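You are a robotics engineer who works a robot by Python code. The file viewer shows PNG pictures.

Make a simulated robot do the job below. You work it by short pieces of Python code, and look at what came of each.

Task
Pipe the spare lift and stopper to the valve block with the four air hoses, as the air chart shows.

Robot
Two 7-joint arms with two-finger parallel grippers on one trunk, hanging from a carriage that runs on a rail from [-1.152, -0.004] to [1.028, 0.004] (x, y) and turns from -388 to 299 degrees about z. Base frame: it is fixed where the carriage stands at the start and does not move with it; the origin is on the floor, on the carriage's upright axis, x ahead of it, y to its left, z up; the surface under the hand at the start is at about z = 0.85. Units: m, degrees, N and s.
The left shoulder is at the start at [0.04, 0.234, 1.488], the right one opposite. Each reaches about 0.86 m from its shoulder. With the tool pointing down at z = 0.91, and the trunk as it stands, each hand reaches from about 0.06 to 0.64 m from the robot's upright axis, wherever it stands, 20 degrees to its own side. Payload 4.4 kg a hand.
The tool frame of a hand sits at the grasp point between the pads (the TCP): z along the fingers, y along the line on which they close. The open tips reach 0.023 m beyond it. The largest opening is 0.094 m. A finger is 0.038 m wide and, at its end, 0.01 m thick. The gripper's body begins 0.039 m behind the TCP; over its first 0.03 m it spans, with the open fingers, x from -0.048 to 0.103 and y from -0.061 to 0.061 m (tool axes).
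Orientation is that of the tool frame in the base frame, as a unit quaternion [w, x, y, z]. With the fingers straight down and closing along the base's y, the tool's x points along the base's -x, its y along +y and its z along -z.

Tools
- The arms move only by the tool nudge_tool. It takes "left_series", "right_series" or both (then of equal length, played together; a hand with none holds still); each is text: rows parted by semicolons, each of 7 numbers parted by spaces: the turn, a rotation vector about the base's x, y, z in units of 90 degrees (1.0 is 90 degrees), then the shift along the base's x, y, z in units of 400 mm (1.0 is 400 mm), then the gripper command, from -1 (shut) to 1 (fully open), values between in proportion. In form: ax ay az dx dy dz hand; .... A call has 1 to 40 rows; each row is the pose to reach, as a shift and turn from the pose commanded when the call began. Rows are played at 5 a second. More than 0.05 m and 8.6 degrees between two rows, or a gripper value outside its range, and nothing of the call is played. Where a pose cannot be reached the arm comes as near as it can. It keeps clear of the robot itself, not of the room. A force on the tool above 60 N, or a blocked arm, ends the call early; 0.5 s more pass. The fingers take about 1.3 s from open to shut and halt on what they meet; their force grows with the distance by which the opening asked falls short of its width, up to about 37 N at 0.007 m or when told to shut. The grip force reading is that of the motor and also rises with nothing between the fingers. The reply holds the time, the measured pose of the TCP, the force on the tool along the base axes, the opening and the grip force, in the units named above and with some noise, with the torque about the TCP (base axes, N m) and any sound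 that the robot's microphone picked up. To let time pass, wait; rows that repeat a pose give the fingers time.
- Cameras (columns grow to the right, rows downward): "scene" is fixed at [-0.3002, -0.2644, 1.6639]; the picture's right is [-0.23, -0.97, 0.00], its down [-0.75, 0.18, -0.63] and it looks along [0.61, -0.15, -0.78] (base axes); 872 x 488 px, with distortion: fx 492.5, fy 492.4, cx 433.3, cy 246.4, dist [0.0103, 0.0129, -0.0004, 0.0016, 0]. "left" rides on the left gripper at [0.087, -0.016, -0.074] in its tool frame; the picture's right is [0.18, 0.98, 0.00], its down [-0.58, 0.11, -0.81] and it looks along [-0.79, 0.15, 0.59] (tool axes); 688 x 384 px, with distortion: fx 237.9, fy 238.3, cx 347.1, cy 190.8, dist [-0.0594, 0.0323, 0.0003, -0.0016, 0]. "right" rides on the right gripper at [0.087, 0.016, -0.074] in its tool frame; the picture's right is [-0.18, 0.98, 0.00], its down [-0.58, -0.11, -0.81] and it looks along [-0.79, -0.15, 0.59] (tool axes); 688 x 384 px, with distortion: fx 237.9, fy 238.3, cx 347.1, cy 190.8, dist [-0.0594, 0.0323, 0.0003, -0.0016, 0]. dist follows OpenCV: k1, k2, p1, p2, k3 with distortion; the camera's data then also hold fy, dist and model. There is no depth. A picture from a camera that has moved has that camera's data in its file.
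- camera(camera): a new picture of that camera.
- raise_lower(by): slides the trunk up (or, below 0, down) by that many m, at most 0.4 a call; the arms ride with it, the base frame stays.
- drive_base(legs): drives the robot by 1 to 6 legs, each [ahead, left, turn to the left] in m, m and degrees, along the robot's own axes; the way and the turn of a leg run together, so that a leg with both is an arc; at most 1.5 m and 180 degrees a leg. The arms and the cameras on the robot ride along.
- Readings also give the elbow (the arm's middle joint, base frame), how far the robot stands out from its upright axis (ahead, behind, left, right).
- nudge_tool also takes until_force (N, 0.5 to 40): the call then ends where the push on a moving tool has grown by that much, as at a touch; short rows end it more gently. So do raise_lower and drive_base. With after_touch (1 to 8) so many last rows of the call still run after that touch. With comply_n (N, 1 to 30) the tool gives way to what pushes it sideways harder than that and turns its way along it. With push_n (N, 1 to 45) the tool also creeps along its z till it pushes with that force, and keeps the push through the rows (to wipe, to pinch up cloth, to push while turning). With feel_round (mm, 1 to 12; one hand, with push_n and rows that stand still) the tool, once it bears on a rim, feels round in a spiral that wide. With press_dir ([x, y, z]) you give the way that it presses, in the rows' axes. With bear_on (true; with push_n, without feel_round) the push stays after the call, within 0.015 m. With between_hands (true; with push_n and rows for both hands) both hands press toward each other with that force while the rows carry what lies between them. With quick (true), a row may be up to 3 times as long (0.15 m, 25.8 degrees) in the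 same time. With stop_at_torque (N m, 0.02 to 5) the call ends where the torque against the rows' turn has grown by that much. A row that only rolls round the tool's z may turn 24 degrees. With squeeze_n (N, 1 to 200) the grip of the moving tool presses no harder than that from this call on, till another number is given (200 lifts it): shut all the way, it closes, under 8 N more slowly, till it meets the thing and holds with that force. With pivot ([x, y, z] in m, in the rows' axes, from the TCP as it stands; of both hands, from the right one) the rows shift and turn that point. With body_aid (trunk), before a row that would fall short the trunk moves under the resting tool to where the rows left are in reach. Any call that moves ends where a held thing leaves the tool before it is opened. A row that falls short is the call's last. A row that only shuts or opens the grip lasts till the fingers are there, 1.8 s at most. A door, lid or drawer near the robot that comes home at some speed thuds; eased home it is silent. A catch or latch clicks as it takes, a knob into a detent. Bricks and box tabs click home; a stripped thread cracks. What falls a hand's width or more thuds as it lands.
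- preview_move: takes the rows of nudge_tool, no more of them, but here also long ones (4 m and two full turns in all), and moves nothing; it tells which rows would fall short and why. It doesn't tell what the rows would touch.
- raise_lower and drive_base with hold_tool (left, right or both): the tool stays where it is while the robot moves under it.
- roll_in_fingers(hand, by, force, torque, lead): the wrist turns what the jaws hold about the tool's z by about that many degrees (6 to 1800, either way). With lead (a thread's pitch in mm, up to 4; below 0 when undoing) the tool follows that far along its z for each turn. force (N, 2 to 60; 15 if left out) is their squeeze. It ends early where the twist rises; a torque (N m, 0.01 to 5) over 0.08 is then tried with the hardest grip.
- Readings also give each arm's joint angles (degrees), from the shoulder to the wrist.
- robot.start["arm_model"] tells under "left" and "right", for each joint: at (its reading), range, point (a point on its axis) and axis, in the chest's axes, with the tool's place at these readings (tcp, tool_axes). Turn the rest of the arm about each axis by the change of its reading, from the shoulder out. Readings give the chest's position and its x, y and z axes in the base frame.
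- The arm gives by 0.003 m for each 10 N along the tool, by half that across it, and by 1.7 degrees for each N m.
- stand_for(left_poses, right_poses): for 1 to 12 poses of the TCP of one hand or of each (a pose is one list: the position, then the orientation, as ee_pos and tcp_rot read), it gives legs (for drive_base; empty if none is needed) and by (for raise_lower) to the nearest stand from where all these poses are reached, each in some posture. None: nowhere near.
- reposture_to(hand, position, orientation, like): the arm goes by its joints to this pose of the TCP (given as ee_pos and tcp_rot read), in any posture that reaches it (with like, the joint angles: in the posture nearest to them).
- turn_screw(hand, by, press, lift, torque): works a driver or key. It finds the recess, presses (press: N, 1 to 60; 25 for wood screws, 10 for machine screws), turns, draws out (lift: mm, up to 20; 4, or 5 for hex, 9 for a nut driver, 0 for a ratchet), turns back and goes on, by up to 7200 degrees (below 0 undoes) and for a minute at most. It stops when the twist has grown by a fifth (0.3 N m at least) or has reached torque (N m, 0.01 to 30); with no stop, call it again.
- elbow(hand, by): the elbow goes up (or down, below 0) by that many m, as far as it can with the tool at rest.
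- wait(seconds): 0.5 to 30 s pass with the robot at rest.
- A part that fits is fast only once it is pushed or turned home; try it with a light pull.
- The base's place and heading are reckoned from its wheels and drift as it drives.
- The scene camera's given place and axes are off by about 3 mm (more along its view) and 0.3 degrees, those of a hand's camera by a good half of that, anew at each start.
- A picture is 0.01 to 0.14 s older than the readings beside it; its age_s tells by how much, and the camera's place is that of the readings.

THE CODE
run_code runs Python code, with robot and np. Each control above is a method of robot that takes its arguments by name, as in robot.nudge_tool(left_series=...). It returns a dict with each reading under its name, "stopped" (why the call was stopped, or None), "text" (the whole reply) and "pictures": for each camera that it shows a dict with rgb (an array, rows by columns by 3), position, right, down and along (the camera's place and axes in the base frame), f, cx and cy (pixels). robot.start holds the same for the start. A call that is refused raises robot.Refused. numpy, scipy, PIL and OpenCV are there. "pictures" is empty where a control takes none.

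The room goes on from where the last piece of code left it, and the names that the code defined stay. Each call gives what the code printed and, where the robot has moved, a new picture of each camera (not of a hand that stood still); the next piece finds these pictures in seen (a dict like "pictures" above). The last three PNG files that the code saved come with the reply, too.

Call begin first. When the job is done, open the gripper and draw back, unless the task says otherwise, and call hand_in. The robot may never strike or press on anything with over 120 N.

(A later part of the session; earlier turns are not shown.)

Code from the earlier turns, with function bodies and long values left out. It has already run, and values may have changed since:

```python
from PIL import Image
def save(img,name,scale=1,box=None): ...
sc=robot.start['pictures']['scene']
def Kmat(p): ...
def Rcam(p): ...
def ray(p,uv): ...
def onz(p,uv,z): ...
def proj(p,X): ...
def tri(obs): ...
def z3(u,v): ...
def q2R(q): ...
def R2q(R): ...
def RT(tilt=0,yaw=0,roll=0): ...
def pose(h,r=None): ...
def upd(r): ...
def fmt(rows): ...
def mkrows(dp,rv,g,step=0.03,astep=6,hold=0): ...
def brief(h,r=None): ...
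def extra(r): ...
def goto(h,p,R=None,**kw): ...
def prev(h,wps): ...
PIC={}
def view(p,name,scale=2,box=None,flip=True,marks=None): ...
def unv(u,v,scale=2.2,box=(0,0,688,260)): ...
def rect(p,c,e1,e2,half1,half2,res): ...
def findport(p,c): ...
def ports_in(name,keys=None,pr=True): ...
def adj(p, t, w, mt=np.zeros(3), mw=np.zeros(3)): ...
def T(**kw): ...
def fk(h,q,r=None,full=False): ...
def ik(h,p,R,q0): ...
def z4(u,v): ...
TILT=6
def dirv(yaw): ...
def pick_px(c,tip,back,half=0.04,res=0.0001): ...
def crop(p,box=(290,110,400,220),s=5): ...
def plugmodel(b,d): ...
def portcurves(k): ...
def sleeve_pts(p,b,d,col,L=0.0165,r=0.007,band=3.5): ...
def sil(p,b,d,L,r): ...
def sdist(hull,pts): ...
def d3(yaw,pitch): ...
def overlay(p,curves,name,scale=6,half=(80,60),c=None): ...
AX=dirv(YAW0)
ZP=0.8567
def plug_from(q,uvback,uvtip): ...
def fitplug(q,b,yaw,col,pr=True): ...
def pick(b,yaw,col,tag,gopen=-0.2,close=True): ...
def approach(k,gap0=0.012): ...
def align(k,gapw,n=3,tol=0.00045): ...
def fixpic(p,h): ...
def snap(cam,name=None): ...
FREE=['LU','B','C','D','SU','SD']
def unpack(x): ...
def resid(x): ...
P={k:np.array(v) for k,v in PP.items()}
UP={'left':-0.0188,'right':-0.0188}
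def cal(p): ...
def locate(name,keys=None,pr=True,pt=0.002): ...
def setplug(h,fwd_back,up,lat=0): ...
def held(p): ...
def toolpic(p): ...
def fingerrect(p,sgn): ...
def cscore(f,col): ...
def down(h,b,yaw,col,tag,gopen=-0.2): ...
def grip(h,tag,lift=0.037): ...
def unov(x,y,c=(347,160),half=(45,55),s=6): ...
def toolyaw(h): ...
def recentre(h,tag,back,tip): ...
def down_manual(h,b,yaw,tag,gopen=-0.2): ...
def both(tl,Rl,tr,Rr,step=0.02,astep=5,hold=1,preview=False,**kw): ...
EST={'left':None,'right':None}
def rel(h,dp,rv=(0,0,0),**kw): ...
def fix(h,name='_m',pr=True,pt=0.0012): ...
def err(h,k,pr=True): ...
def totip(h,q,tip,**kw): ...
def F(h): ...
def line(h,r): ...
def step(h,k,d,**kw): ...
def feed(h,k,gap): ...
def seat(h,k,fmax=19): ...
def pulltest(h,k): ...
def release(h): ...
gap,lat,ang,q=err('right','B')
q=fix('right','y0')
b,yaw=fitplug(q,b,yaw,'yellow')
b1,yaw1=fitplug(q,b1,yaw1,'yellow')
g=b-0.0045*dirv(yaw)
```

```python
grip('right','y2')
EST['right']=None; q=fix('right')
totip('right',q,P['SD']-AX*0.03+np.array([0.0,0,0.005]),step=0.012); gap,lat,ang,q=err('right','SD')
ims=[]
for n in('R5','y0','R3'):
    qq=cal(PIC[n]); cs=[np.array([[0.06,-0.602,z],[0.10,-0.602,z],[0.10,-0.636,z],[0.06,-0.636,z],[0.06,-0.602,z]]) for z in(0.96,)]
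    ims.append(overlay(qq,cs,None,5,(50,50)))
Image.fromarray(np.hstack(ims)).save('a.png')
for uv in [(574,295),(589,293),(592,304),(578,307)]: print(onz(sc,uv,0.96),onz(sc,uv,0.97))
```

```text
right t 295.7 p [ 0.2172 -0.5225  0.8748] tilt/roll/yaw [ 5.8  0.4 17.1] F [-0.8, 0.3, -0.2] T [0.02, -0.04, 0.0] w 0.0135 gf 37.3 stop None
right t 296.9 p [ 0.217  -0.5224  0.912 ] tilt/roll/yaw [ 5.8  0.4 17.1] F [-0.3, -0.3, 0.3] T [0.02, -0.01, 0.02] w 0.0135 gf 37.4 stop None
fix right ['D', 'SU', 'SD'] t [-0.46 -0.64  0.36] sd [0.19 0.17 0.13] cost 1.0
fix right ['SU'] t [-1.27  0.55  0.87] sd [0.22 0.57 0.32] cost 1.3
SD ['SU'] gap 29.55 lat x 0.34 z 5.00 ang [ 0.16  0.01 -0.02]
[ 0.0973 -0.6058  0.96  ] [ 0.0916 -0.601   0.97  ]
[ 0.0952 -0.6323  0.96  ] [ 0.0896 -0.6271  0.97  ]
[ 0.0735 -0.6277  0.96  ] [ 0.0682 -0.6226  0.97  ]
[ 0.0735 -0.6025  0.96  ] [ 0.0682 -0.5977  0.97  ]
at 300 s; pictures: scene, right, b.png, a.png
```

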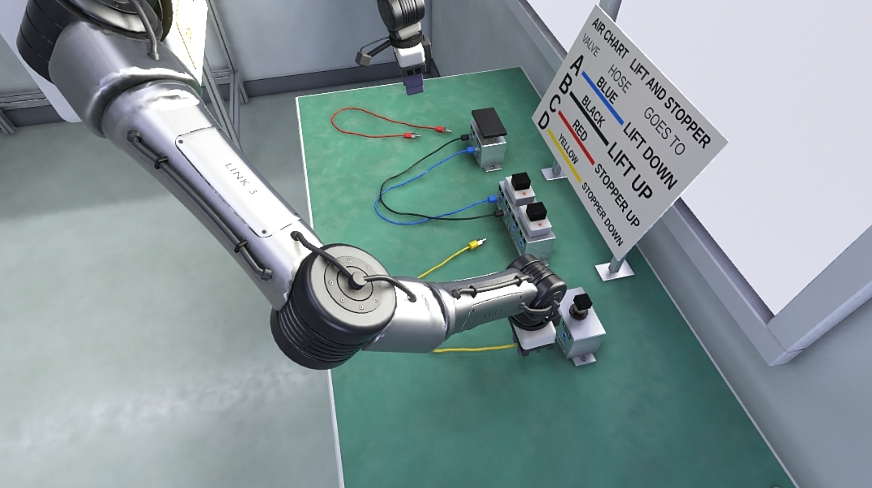

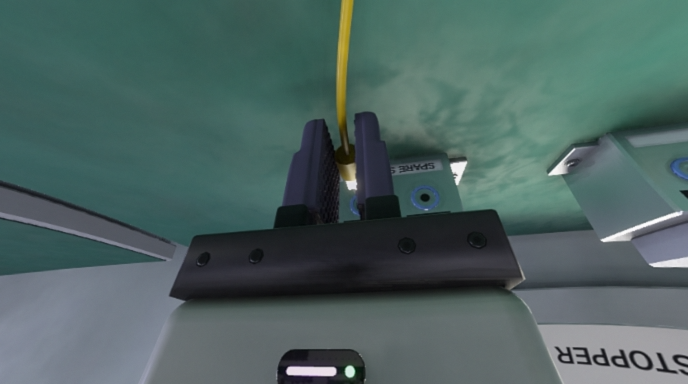

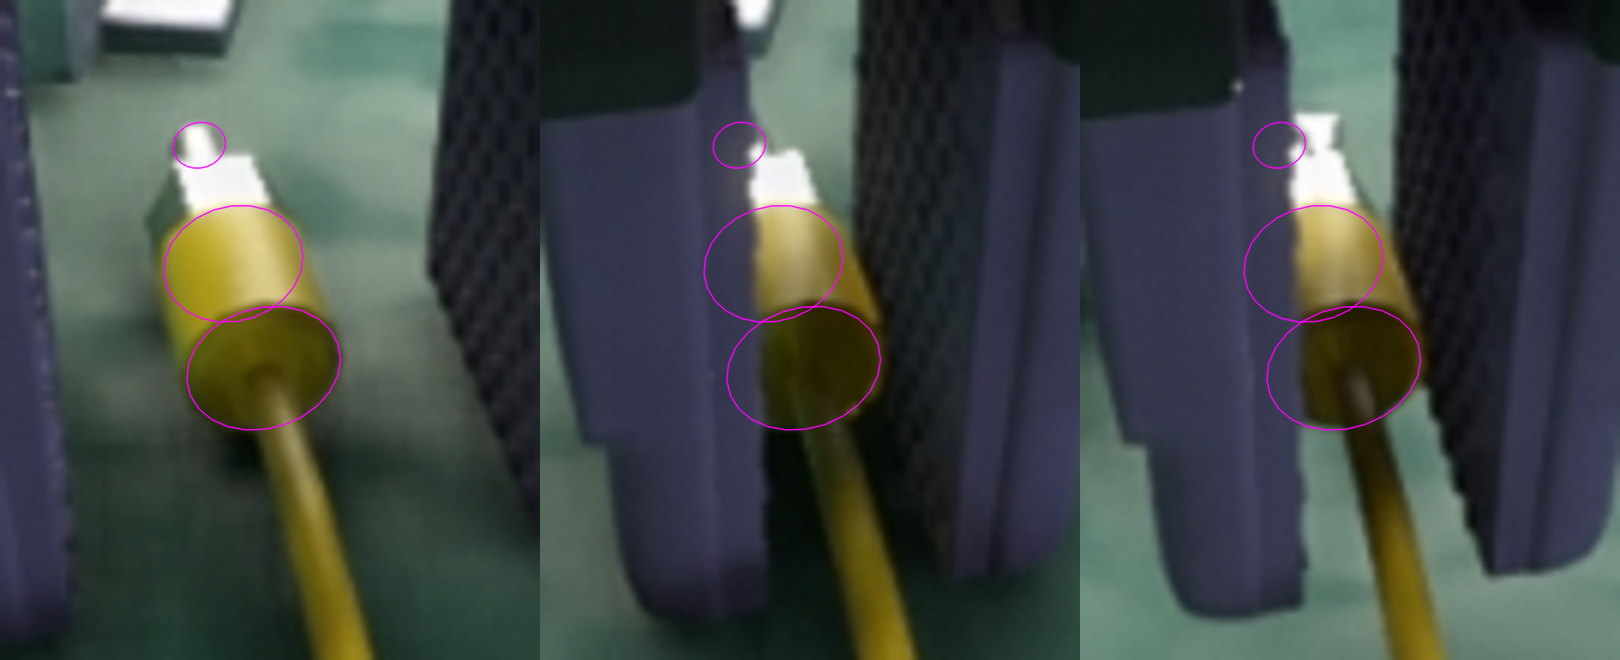

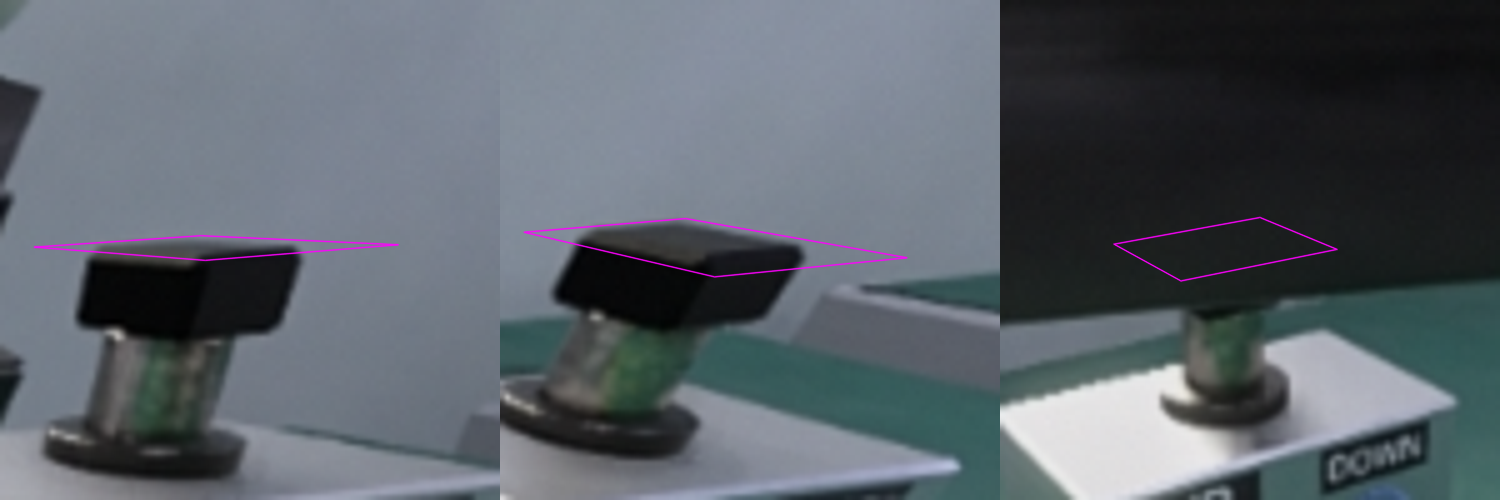

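```python
def insert(h,k,q):
    totip(h,q,P[k]-AX*0.012,step=0.008); gap,lat,ang,q=err(h,k)
    totip(h,q,P[k]-AX*0.004,step=0.004,until_force=4); gap,lat,ang,q=err(h,k)
    overlay(q,held(q)+portcurves(k),'a.png',6,(60,60),c=(347,165))
    if np.linalg.norm(lat)>0.0009: print('off line'); return False
    if feed(h,k,gap) and seat(h,k) and pulltest(h,k):
        release(h); FREE.remove(k); return True
    return False
insert('right','SD',q)
```

```text
fix right ['SU'] t [0.57 0.1  0.64] sd [0.19 0.54 0.32] cost 1.7
SD ['SU'] gap 11.91 lat x 0.60 z 0.18 ang [ 0.16 -0.   -0.03]
fix right ['SU'] t [ 0.35  0.06 -0.79] sd [0.18 0.53 0.32] cost 1.6
SD ['SU'] gap 4.33 lat x -0.24 z -0.38 ang [ 0.18 -0.02  0.08]
   F [-0.2, 0.2, -0.6] y -0.5447 w 0.0134  [] SD ['SU'] gap 1.09 lat x -0.20 z -0.08 ang [ 0.11 -0.06 -0.  ]
   F [0.1, 0.4, -0.1] y -0.5470 w 0.0134  [] SD ['SU'] gap -1.26 lat x -0.42 z -0.54 ang [ 0.21 -0.05  0.05]
   F [1.9, 4.4, 1.9] y -0.5474 w 0.0134  [] SD ['SU'] gap -1.92 lat x 0.03 z -0.73 ang [ 0.27 -0.11  0.13]
   F [1.3, 4.6, 2.3] y -0.5502 w 0.0134  [] SD ['SU'] gap -5.46 lat x 0.56 z -0.71 ang [ 0.22 -0.06  0.24]
   F [1.1, 3.6, 1.9] y -0.5520 w 0.0134  [] SD ['SU'] gap -6.62 lat x 0.25 z 0.13 ang [ 0.14 -0.13  0.06]
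entered
   F [2.2, 6.6, 2.7] y -0.5537 w 0.0134  [] SD ['SU'] gap -8.73 lat x 0.54 z -0.63 ang [ 0.26 -0.1   0.1 ]
   F [2.6, 9.9, 4.6] y -0.5535 w 0.0134  [] SD ['SU'] gap -9.93 lat x 0.57 z -0.75 ang [ 0.42 -0.06  0.25]
   F [3.8, 11.8, 4.7] y -0.5561 w 0.0134  [] SD ['SU'] gap -10.24 lat x 0.46 z -0.54 ang [ 0.33 -0.13  0.19]
   F [3.0, 9.5, 4.5] y -0.5593 w 0.0134  ['heard: snap'] SD ['SU'] gap -13.90 lat x 0.49 z -0.57 ang [ 0.29 -0.15  0.24]
   F [3.5, 12.8, 5.3] y -0.5597 w 0.0134  [] SD ['SU'] gap -14.43 lat x 0.52 z -0.55 ang [ 0.41 -0.07  0.22]
   F [2.8, 17.3, 8.3] y -0.5598 w 0.0134  [] SD ['SU'] gap -14.40 lat x 0.49 z -0.58 ang [ 0.52 -0.06  0.19]
snap
   F [2.7, 3.8, -0.6] y -0.5598 w 0.0134  [] SD ['SU'] gap -14.43 lat x 0.49 z -0.59 ang [ 0.38 -0.04  0.16]
   F [2.2, 2.2, -2.2] y -0.5597 w 0.0134  [] SD ['SU'] gap -14.32 lat x 0.47 z -0.58 ang [ 0.24 -0.21  0.26]
   F [2.2, 0.4, -0.4] y -0.5597 w 0.0134  [] SD ['SU'] gap -13.89 lat x 0.35 z -0.36 ang [ 0.21 -0.11  0.09]
   F [2.0, -3.0, -0.3] y -0.5596 w 0.0134  [] SD ['SU'] gap -14.20 lat x 0.42 z -0.49 ang [ 0.13 -0.08  0.08]
   F [0.8, -4.3, -2.6] y -0.5596 w 0.0134  [] SD ['SU'] gap -14.10 lat x 0.42 z -0.34 ang [-0.19 -0.1   0.07]
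   F [1.6, -9.3, -6.3] y -0.5594 w 0.0134  [] SD ['SU'] gap -13.94 lat x 0.41 z -0.28 ang [-0.16 -0.14  0.12]
held
   F [1.2, -3.0, -0.3] y -0.5594 w 0.0134  [] SD ['SU'] gap -13.94 lat x 0.41 z -0.30 ang [-0.2  -0.15  0.14]
   F [3.5, 1.3, 2.6] y -0.5594 w 0.0134  [] SD ['SU'] gap -14.01 lat x 0.43 z -0.44 ang [ 0.13 -0.19  0.29]
   F [2.9, 7.3, 3.9] y -0.5595 w 0.0134  [] SD ['SU'] gap -13.65 lat x 0.32 z -0.29 ang [ 0.1  -0.22  0.23]
   F [3.9, 10.4, 7.0] y -0.5597 w 0.0134  [] SD ['SU'] gap -13.75 lat x 0.29 z -0.23 ang [ 0.23 -0.15  0.27]
   F [4.0, 13.8, 7.1] y -0.5597 w 0.0134  [] SD ['SU'] gap -13.79 lat x 0.29 z -0.28 ang [ 0.31 -0.15  0.25]
   F [3.3, 6.7, 3.7] y -0.5597 w 0.0134  [] SD ['SU'] gap -13.79 lat x 0.29 z -0.26 ang [ 0.18 -0.16  0.23]
   F [2.9, 1.2, 0.5] y -0.5596 w 0.0134  [] SD ['SU'] gap -14.42 lat x 0.46 z -0.75 ang [ 0.05 -0.31  0.24]
right t 333.7 p [ 0.0543 -0.5298  0.9636] tilt/roll/yaw [ 6.  -0.1  0.3] F [-0.4, -0.4, -0.1] T [-0.01, 0.03, -0.01] w 0.0282 gf 0.1 stop None
at 334 s; pictures: scene, right, a.png
```

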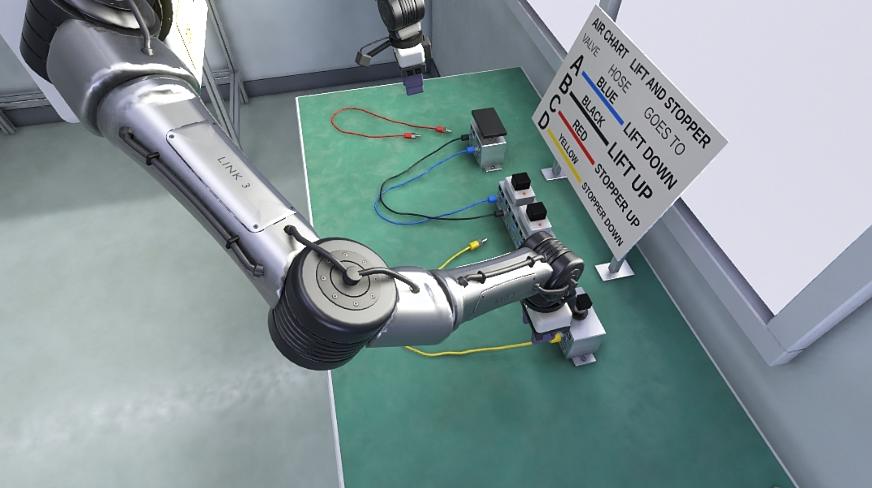

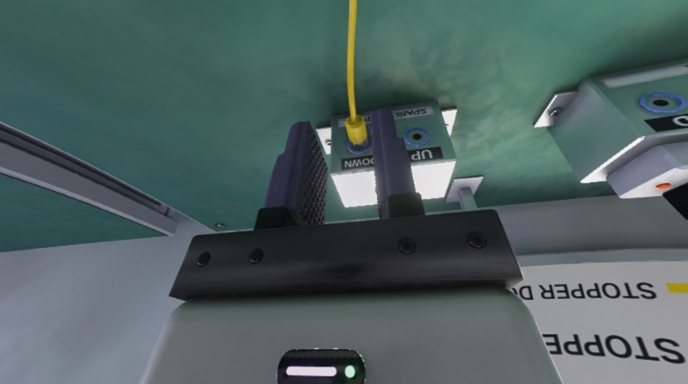

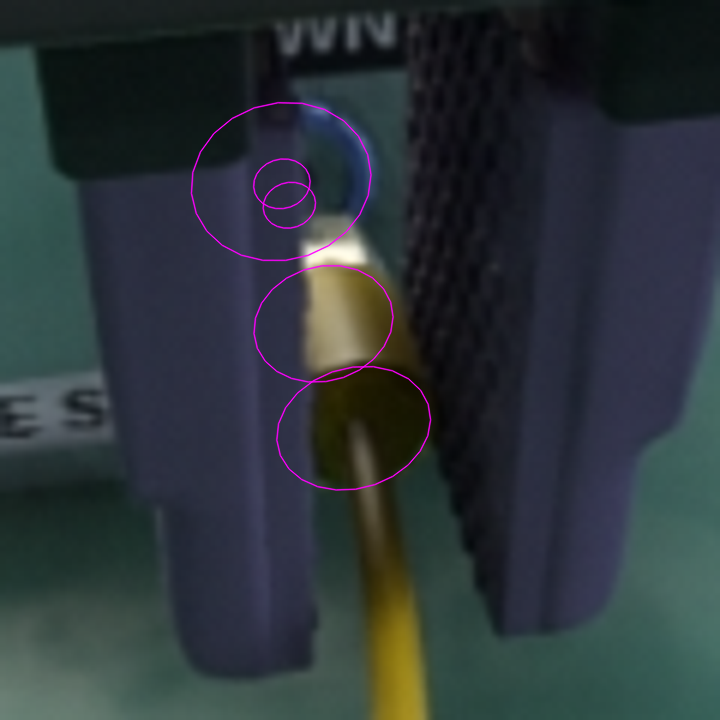

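```python
g=b1-0.0045*dirv(yaw1); EST['right']=None
goto('right',(0.15,-0.49,0.97),RT(TILT,5),g=-0.2,quiet=True)
goto('right',(g[0],g[1],0.94),RT(TILT,yaw1),hold=2)
q=cal(snap('right','y1a')); b1,yaw1=fitplug(q,b1,yaw1,'yellow'); overlay(q,plugmodel(b1,dirv(yaw1)),'b.png');
```

```text
right t 336.6 p [ 0.3103 -0.4942  0.9415] tilt/roll/yaw [ 5.8 -0.2 17.3] F [0.5, -0.7, 0.1] T [0.04, -0.02, 0.02] w 0.0373 gf 0.0 stop None
    right joints allow a turn about the tool's z of: [190.0, -230.0]
fit [ 0.3138 -0.4958 18.2021] medres 0.38 n 124
at 337 s; pictures: scene, right, b.png
```

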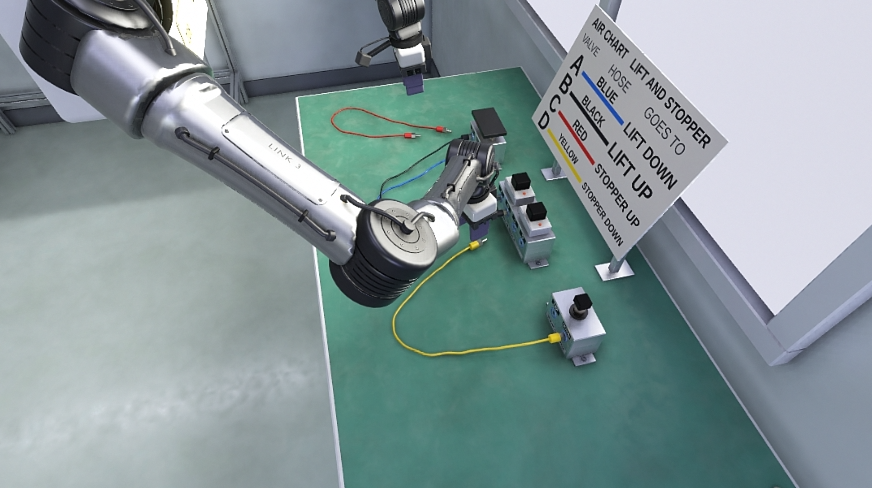

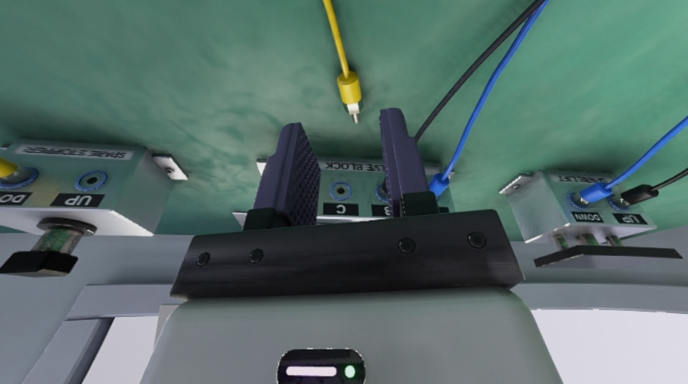

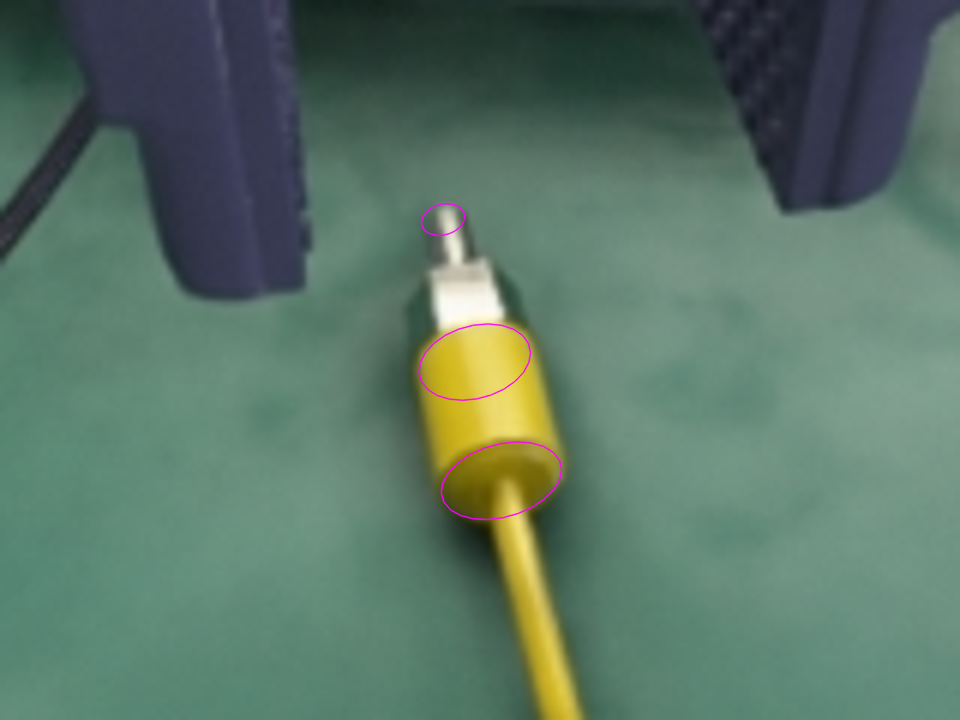

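```python
if down('right',b1,yaw1,'yellow','y1',gopen=-0.3):
    grip('right','y1')
    EST['right']=None; q=fix('right')
    totip('right',q,P['D']-AX*0.03+np.array([0.0,0,0.005]),step=0.012); gap,lat,ang,q=err('right','D')
```

```text
fit [ 0.3142 -0.4964 17.9049] medres 0.27 n 135
right t 341.6 p [ 0.3133 -0.4921  0.8748] tilt/roll/yaw [ 5.9 -0.1 17.7] F [0.8, 0.6, 0.0] T [0.02, 0.0, -0.01] w 0.0324 gf 0.1 stop stopped in row 8 (right hand): the force on the tool changed by as much as was asked; the commanded pose now lies on the row's line, as far along as the tool got
fit [-0.0001 -0.0046 -1.0582] medres 0.24 n 143
right t 343.4 p [ 0.3132 -0.4921  0.8748] tilt/roll/yaw [ 5.9 -0.1 17.7] F [0.0, -0.1, 0.3] T [0.02, 0.0, 0.02] w 0.0138 gf 37.0 stop None
right t 344.6 p [ 0.314  -0.4917  0.9122] tilt/roll/yaw [ 5.9 -0.1 17.7] F [-0.5, -0.1, -0.2] T [0.0, -0.02, 0.01] w 0.0138 gf 37.4 stop None
fix right ['SU'] t [ 0.05 -0.4   0.8 ] sd [0.87 0.87 0.43] cost 0.3
fix right ['C', 'SU'] t [ 0.46 -0.23 -0.38] sd [0.18 0.24 0.15] cost 1.3
D ['C', 'SU'] gap 28.84 lat x -0.61 z 5.11 ang [-0.21  0.38  0.03]
at 346 s; pictures: scene, right, a.png, b.png
```

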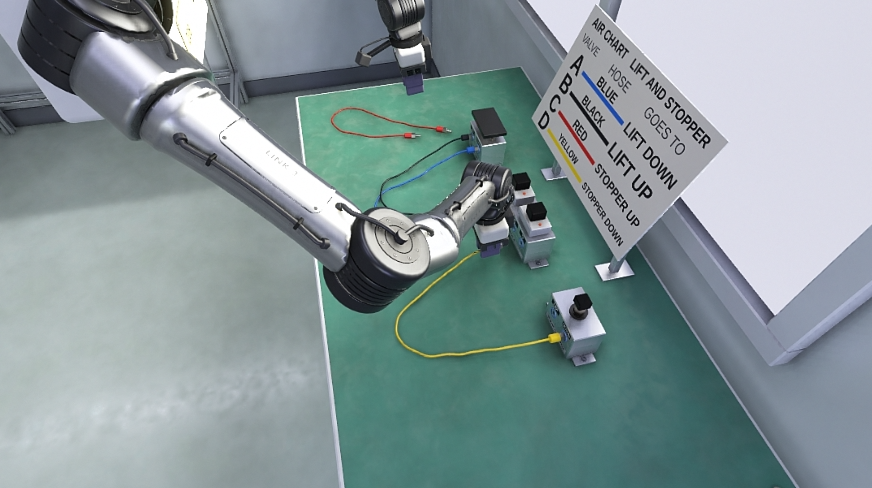

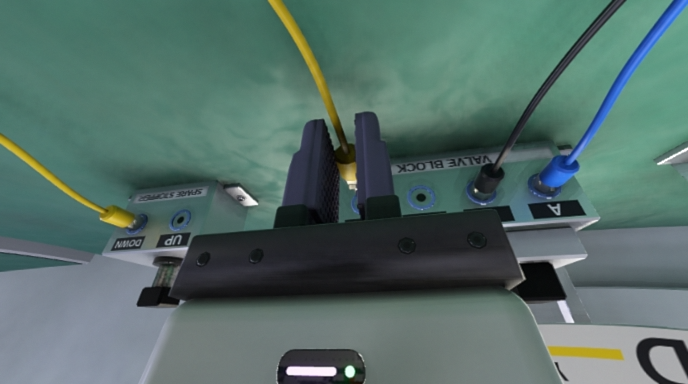

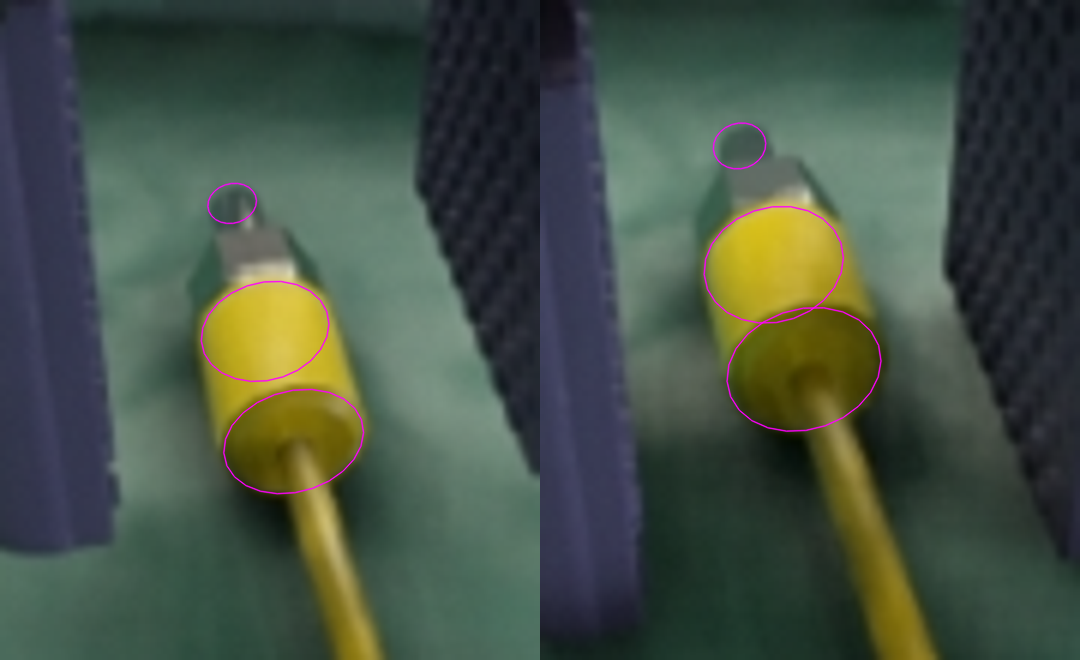

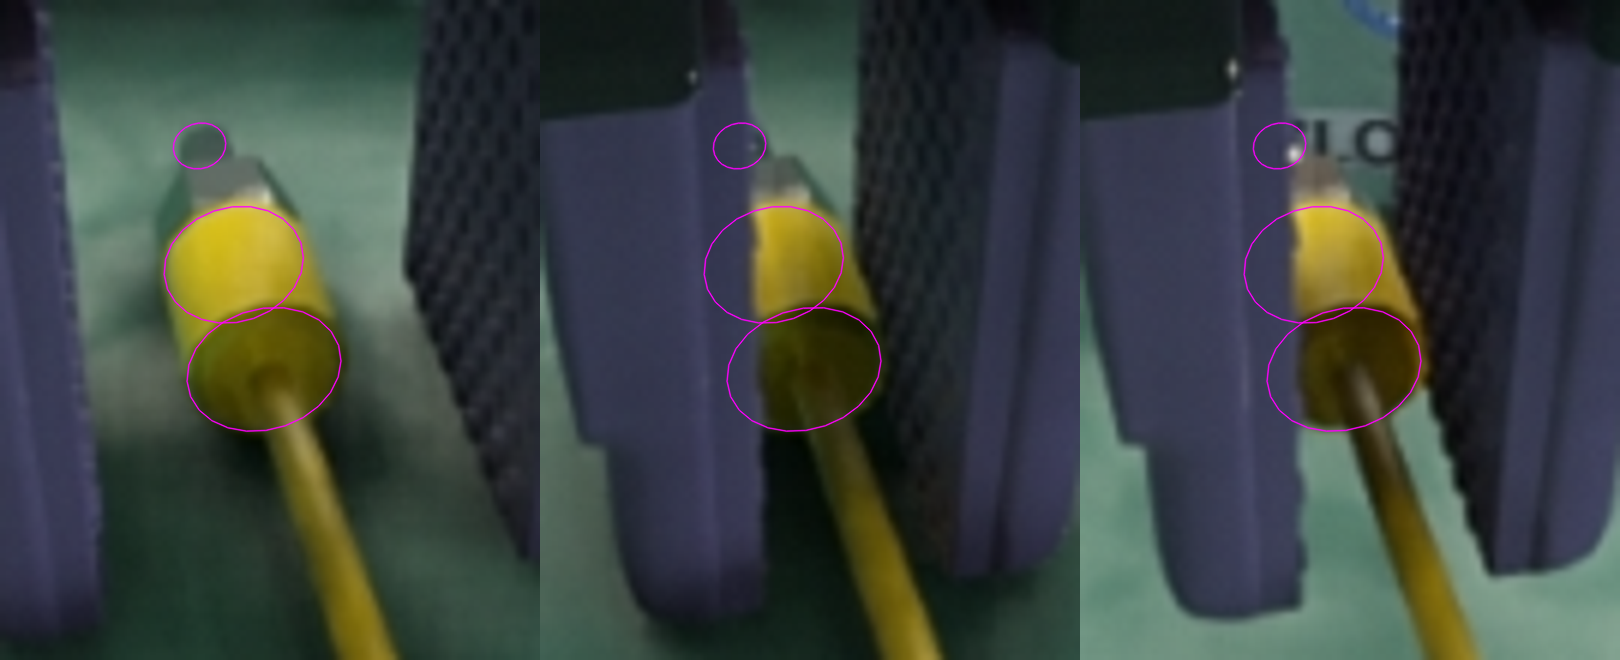

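```python
setplug('right',0.0048,UP['right'],lat=-0.0004)
insert('right','D',q)
```

```text
fix right ['C', 'SU'] t [0.2  0.63 0.1 ] sd [0.15 0.21 0.14] cost 2.1
D ['C', 'SU'] gap 12.54 lat x 0.21 z -0.72 ang [ 0.24 -0.18  0.13]
fix right ['C', 'SU'] t [-0.54  0.61  0.17] sd [0.14 0.2  0.14] cost 0.8
D ['C', 'SU'] gap 4.06 lat x -0.25 z -0.04 ang [ 0.18 -0.18  0.14]
   F [0.0, 0.1, -0.2] y -0.5439 w 0.0138  [] D ['C', 'SU'] gap 0.34 lat x -0.10 z 0.73 ang [ 0.19 -0.11  0.08]
   F [0.2, 0.2, -0.3] y -0.5467 w 0.0138  [] D ['C', 'SU'] gap -1.95 lat x -0.58 z 0.59 ang [ 0.29 -0.16  0.09]
   F [0.7, 0.5, 0.7] y -0.5483 w 0.0138  [] D ['C', 'SU'] gap -3.91 lat x -0.22 z -0.27 ang [ 0.3  -0.16  0.13]
   F [0.6, 1.5, -1.3] y -0.5498 w 0.0138  [] D ['C', 'SU'] gap -6.23 lat x -0.19 z -0.34 ang [ 0.41 -0.13  0.1 ]
entered
   F [0.6, 2.4, -0.5] y -0.5517 w 0.0138  [] D ['C', 'SU'] gap -7.27 lat x -0.21 z -0.25 ang [ 0.54 -0.19  0.18]
   F [1.8, 6.0, 2.1] y -0.5516 w 0.0138  [] D ['C', 'SU'] gap -8.54 lat x -0.21 z -0.23 ang [ 0.4  -0.24  0.24]
   F [0.1, 9.0, 2.9] y -0.5550 w 0.0138  [] D ['C', 'SU'] gap -9.44 lat x -0.22 z -0.24 ang [ 0.47 -0.18  0.15]
   F [0.2, 10.6, 4.0] y -0.5541 w 0.0138  [] D ['C', 'SU'] gap -10.53 lat x -0.11 z -0.56 ang [ 0.56 -0.06  0.03]
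   F [-0.6, 8.2, 1.9] y -0.5563 w 0.0138  [] D ['C', 'SU'] gap -12.32 lat x -0.16 z -0.33 ang [ 0.66 -0.14  0.17]
   F [-0.6, 8.8, 3.5] y -0.5583 w 0.0138  ['heard: snap'] D ['C', 'SU'] gap -14.59 lat x -0.14 z -0.39 ang [ 0.47 -0.11  0.11]
   F [-0.9, 12.3, 2.8] y -0.5584 w 0.0138  [] D ['C', 'SU'] gap -14.50 lat x -0.15 z -0.37 ang [ 0.74 -0.15  0.13]
   F [-0.4, 16.8, 5.1] y -0.5585 w 0.0138  [] D ['C', 'SU'] gap -14.52 lat x -0.13 z -0.41 ang [ 0.83 -0.19  0.16]
snap
   F [1.3, 8.7, 2.4] y -0.5584 w 0.0138  [] D ['C', 'SU'] gap -14.54 lat x -0.15 z -0.38 ang [ 0.48 -0.17  0.18]
   F [0.8, 7.4, 1.6] y -0.5584 w 0.0138  [] D ['C', 'SU'] gap -14.54 lat x -0.14 z -0.38 ang [ 0.42 -0.17  0.17]
   F [0.4, 3.3, 0.1] y -0.5583 w 0.0138  [] D ['C', 'SU'] gap -14.66 lat x -0.11 z -0.45 ang [ 0.35 -0.1   0.09]
   F [-0.5, -1.4, -4.0] y -0.5583 w 0.0138  [] D ['C', 'SU'] gap -14.67 lat x -0.11 z -0.45 ang [ 0.4  -0.1   0.05]
   F [0.6, -0.2, -3.0] y -0.5583 w 0.0138  [] D ['C', 'SU'] gap -14.66 lat x -0.12 z -0.44 ang [ 0.4  -0.1   0.04]
   F [1.8, -2.9, -4.5] y -0.5583 w 0.0138  [] D ['C', 'SU'] gap -14.65 lat x -0.12 z -0.40 ang [ 0.34 -0.17  0.11]
   F [1.1, -5.8, -5.3] y -0.5583 w 0.0138  [] D ['C', 'SU'] gap -14.65 lat x -0.11 z -0.38 ang [ 0.28 -0.17  0.1 ]
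held
   F [0.1, -3.3, -3.6] y -0.5583 w 0.0138  [] D ['C', 'SU'] gap -14.66 lat x -0.11 z -0.39 ang [ 0.33 -0.11  0.03]
   F [0.0, 2.6, 0.2] y -0.5583 w 0.0138  [] D ['C', 'SU'] gap -14.64 lat x -0.10 z -0.38 ang [ 0.31 -0.12  0.07]
   F [0.8, 5.9, 0.1] y -0.5584 w 0.0138  [] D ['C', 'SU'] gap -14.66 lat x -0.08 z -0.41 ang [ 0.49 -0.15  0.11]
   F [-1.2, 11.9, 5.4] y -0.5584 w 0.0138  [] D ['C', 'SU'] gap -14.69 lat x -0.10 z -0.46 ang [ 0.51 -0.1   0.03]
   F [0.2, 15.8, 7.5] y -0.5584 w 0.0138  [] D ['C', 'SU'] gap -14.56 lat x -0.12 z -0.38 ang [ 0.54 -0.17  0.12]
   F [0.3, 6.1, 2.0] y -0.5584 w 0.0138  [] D ['C', 'SU'] gap -14.59 lat x -0.10 z -0.43 ang [ 0.47 -0.17  0.13]
   F [1.2, 1.6, -3.4] y -0.5584 w 0.0138  [] D ['C', 'SU'] gap -14.59 lat x -0.10 z -0.42 ang [ 0.47 -0.14  0.09]
   F [-0.8, -0.6, -3.7] y -0.5583 w 0.0138  [] D ['C', 'SU'] gap -14.60 lat x -0.10 z -0.41 ang [ 0.43 -0.13  0.06]
right t 382.2 p [ 0.273  -0.5281  0.9642] tilt/roll/yaw [ 5.8 -0.1  0.2] F [1.2, -0.3, 0.5] T [0.02, -0.02, 0.02] w 0.0285 gf 0.0 stop None
at 382 s; pictures: scene, right, a.png
```

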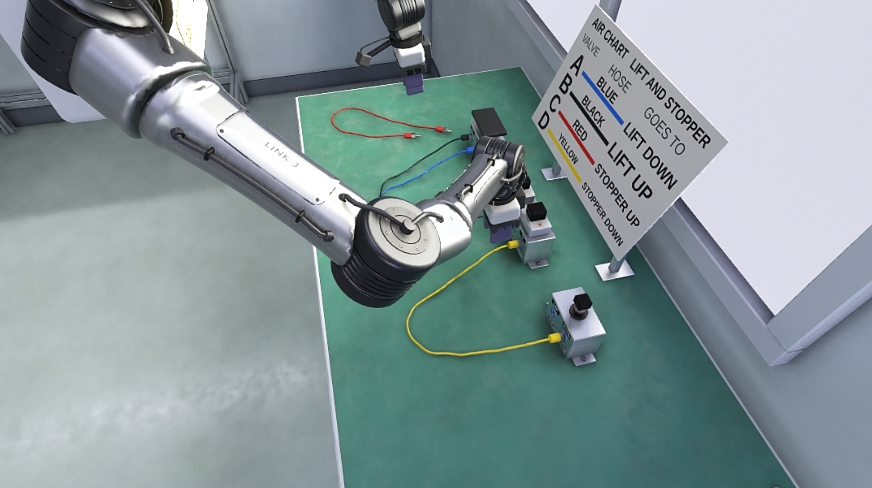

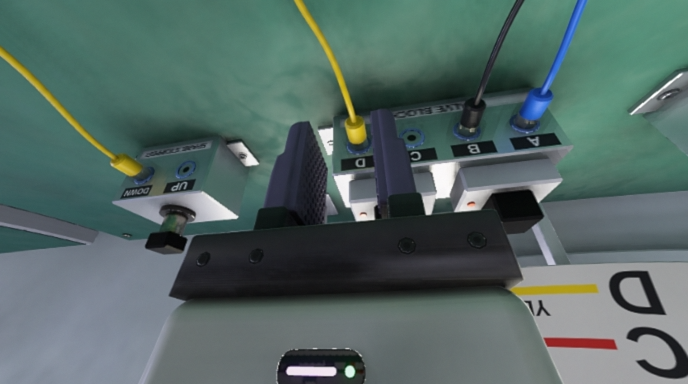

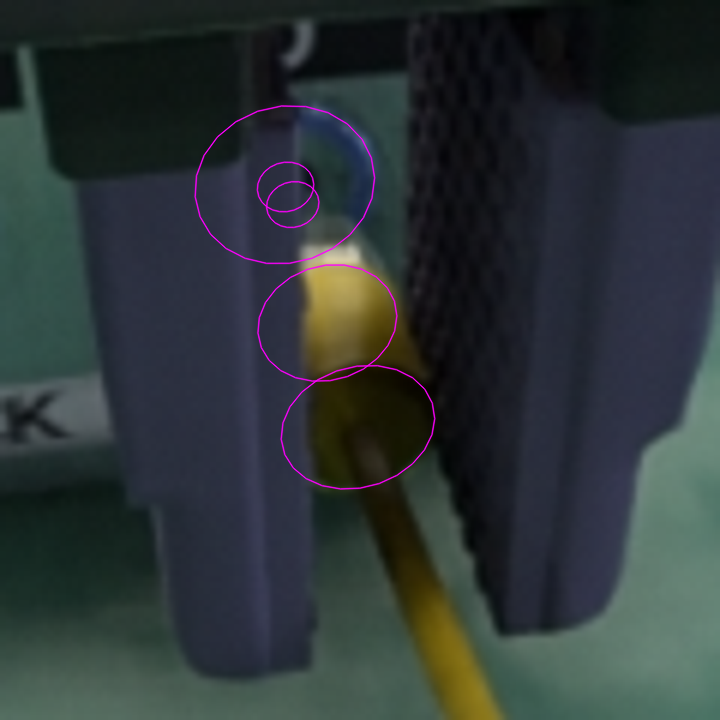

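```python
EST['right']=None;EST['left']=None
print('wall base',onz(sc,(370,85),0.0),onz(sc,(150,112),0.0))
goto('right',(0.27,-0.42,1.06),RT(TILT,0),g=-0.2,quiet=True)
b=np.array([0.7175,-0.524,ZP]); yaw=-31; g=b-0.0045*dirv(yaw)
goto('left',(g[0],g[1],0.94),RT(TILT,yaw),g=-0.2,hold=2)
q=cal(snap('left','r1a')); b,yaw=fitplug(q,b,yaw,'red'); overlay(q,plugmodel(b,dirv(yaw)),'b.png');
```

```text
wall base [ 2.3041 -0.5016  0.    ] [2.3217 0.7308 0.    ]
left t 385.5 p [ 0.7216 -0.5193  0.9394] tilt/roll/yaw [  6.2  -0.3 -30.8] F [-0.4, -0.6, -0.1] T [0.03, -0.01, 0.0] w 0.0377 gf 0.1 stop None
    left joints allow a turn about the tool's z of: [200.0, -160.0]
fit [  0.717   -0.5214 -28.4746] medres 0.35 n 125
at 385 s; pictures: scene, right, left, b.png
```

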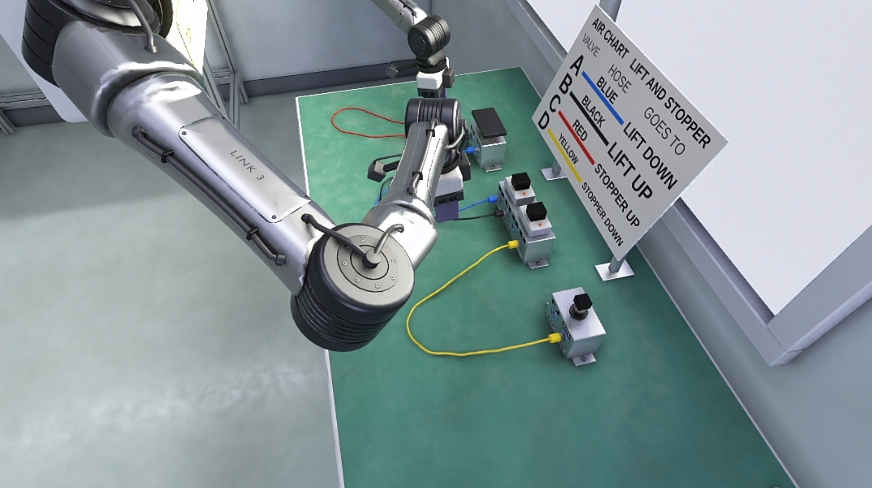

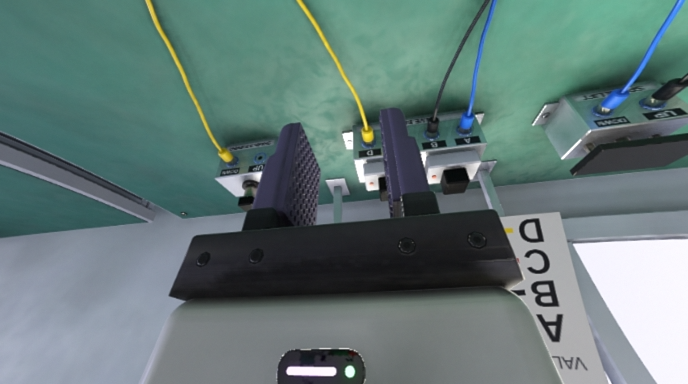

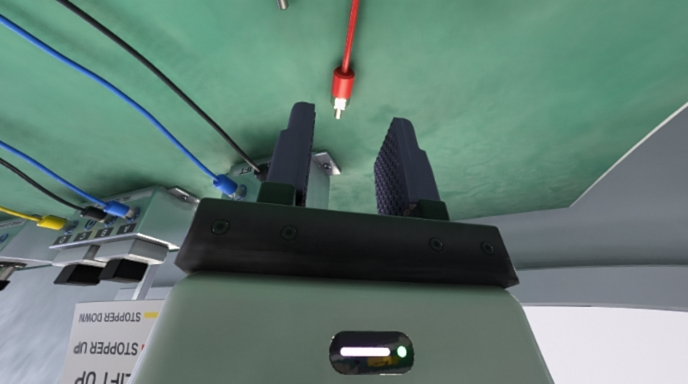

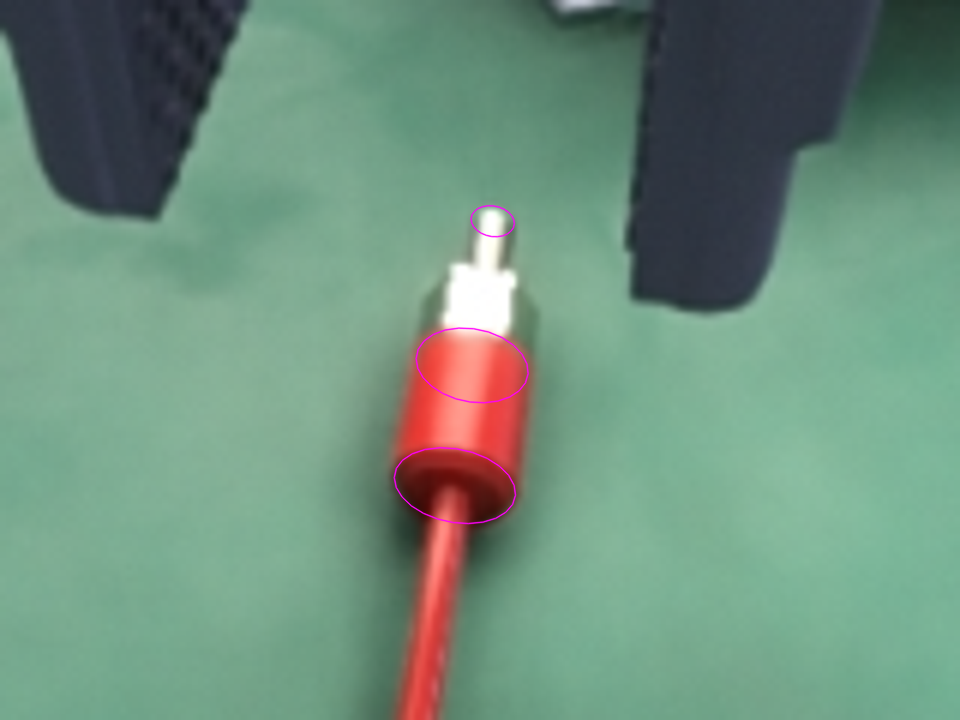

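```python
if down('left',b,yaw,'red','r1'):
    grip('left','r1')
    goto('left',(0.72,-0.50,0.96),RT(TILT,-10),step=0.015)
    r=upd(robot.drive_base(legs=[[0,0.22,0]])); print(r['text'])
```

```text
fit [  0.717   -0.5213 -28.2002] medres 0.26 n 134
left t 389.8 p [ 0.7188 -0.5177  0.875 ] tilt/roll/yaw [  5.9   0.  -28.3] F [0.8, -0.6, -0.3] T [0.03, 0.05, 0.0] w 0.0377 gf 0.1 stop stopped in row 7 (left hand): the force on the tool changed by as much as was asked; the commanded pose now lies on the row's line, as far along as the tool got
fit [ 0.0006 -0.0044 -0.4476] medres 0.10 n 142
left t 391.6 p [ 0.7189 -0.5177  0.8751] tilt/roll/yaw [  5.9   0.  -28.1] F [-0.5, -0.2, 0.4] T [-0.02, 0.01, -0.03] w 0.0136 gf 36.8 stop None
left t 392.8 p [ 0.7169 -0.5173  0.9127] tilt/roll/yaw [  5.9   0.  -28.2] F [0.5, -0.9, -0.5] T [-0.02, 0.02, 0.01] w 0.0136 gf 37.2 stop None
left t 394.0 p [ 0.7205 -0.4993  0.9595] tilt/roll/yaw [  6.3   0.  -10.2] F [0.6, 0.0, -1.2] T [-0.01, -0.02, -0.02] w 0.0136 gf 36.9 stop None
    left joints allow a turn about the tool's z of: [230.0, -190.0]
time_s: 395.9
left_ee_pos: [0.9401, -0.5001, 0.96]
left_tcp_rot: [0.036, 0.766, 0.641, -0.042]
left_wrist_force: [-0.1, 0.5, -0.3]
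left_ft_torque: [0.02, 0.0, 0.01]
left_gripper_width: 0.0136
left_gripper_force: 37.2
left_joint angles: [58.2, 42.1, -91.1, 92.9, 59.1, -65.2, 47.2]
left_elbow: [1.1727, -0.2893, 1.2447]
right_ee_pos: [0.4881, -0.4204, 1.0616]
right_tcp_rot: [0.037, 0.705, 0.708, -0.036]
right_wrist_force: [0.7, 0.2, 0.3]
right_ft_torque: [0.02, 0.04, -0.01]
right_gripper_width: 0.0377
right_gripper_force: 0.1
right_joint angles: [54.6, 52.0, -79.1, 119.6, 57.4, -83.1, 67.2]
right_elbow: [0.2029, -0.2504, 1.2618]
trunk travel left (down, up): [-0.542, 0.228]
robot x, y, heading: [0.7114, 0.0032, -89.7]
stands out: [0.548, 0.094, 0.534, 0.582]
chest position: [0.712, 0.0024, 1.4041]
chest axes: [[0.0045, -1.0, 0.0], [1.0, 0.0045, 0.0003], [-0.0003, 0.0, 1.0]]
at 396 s; pictures: scene, right, left, a.png, b.png
```

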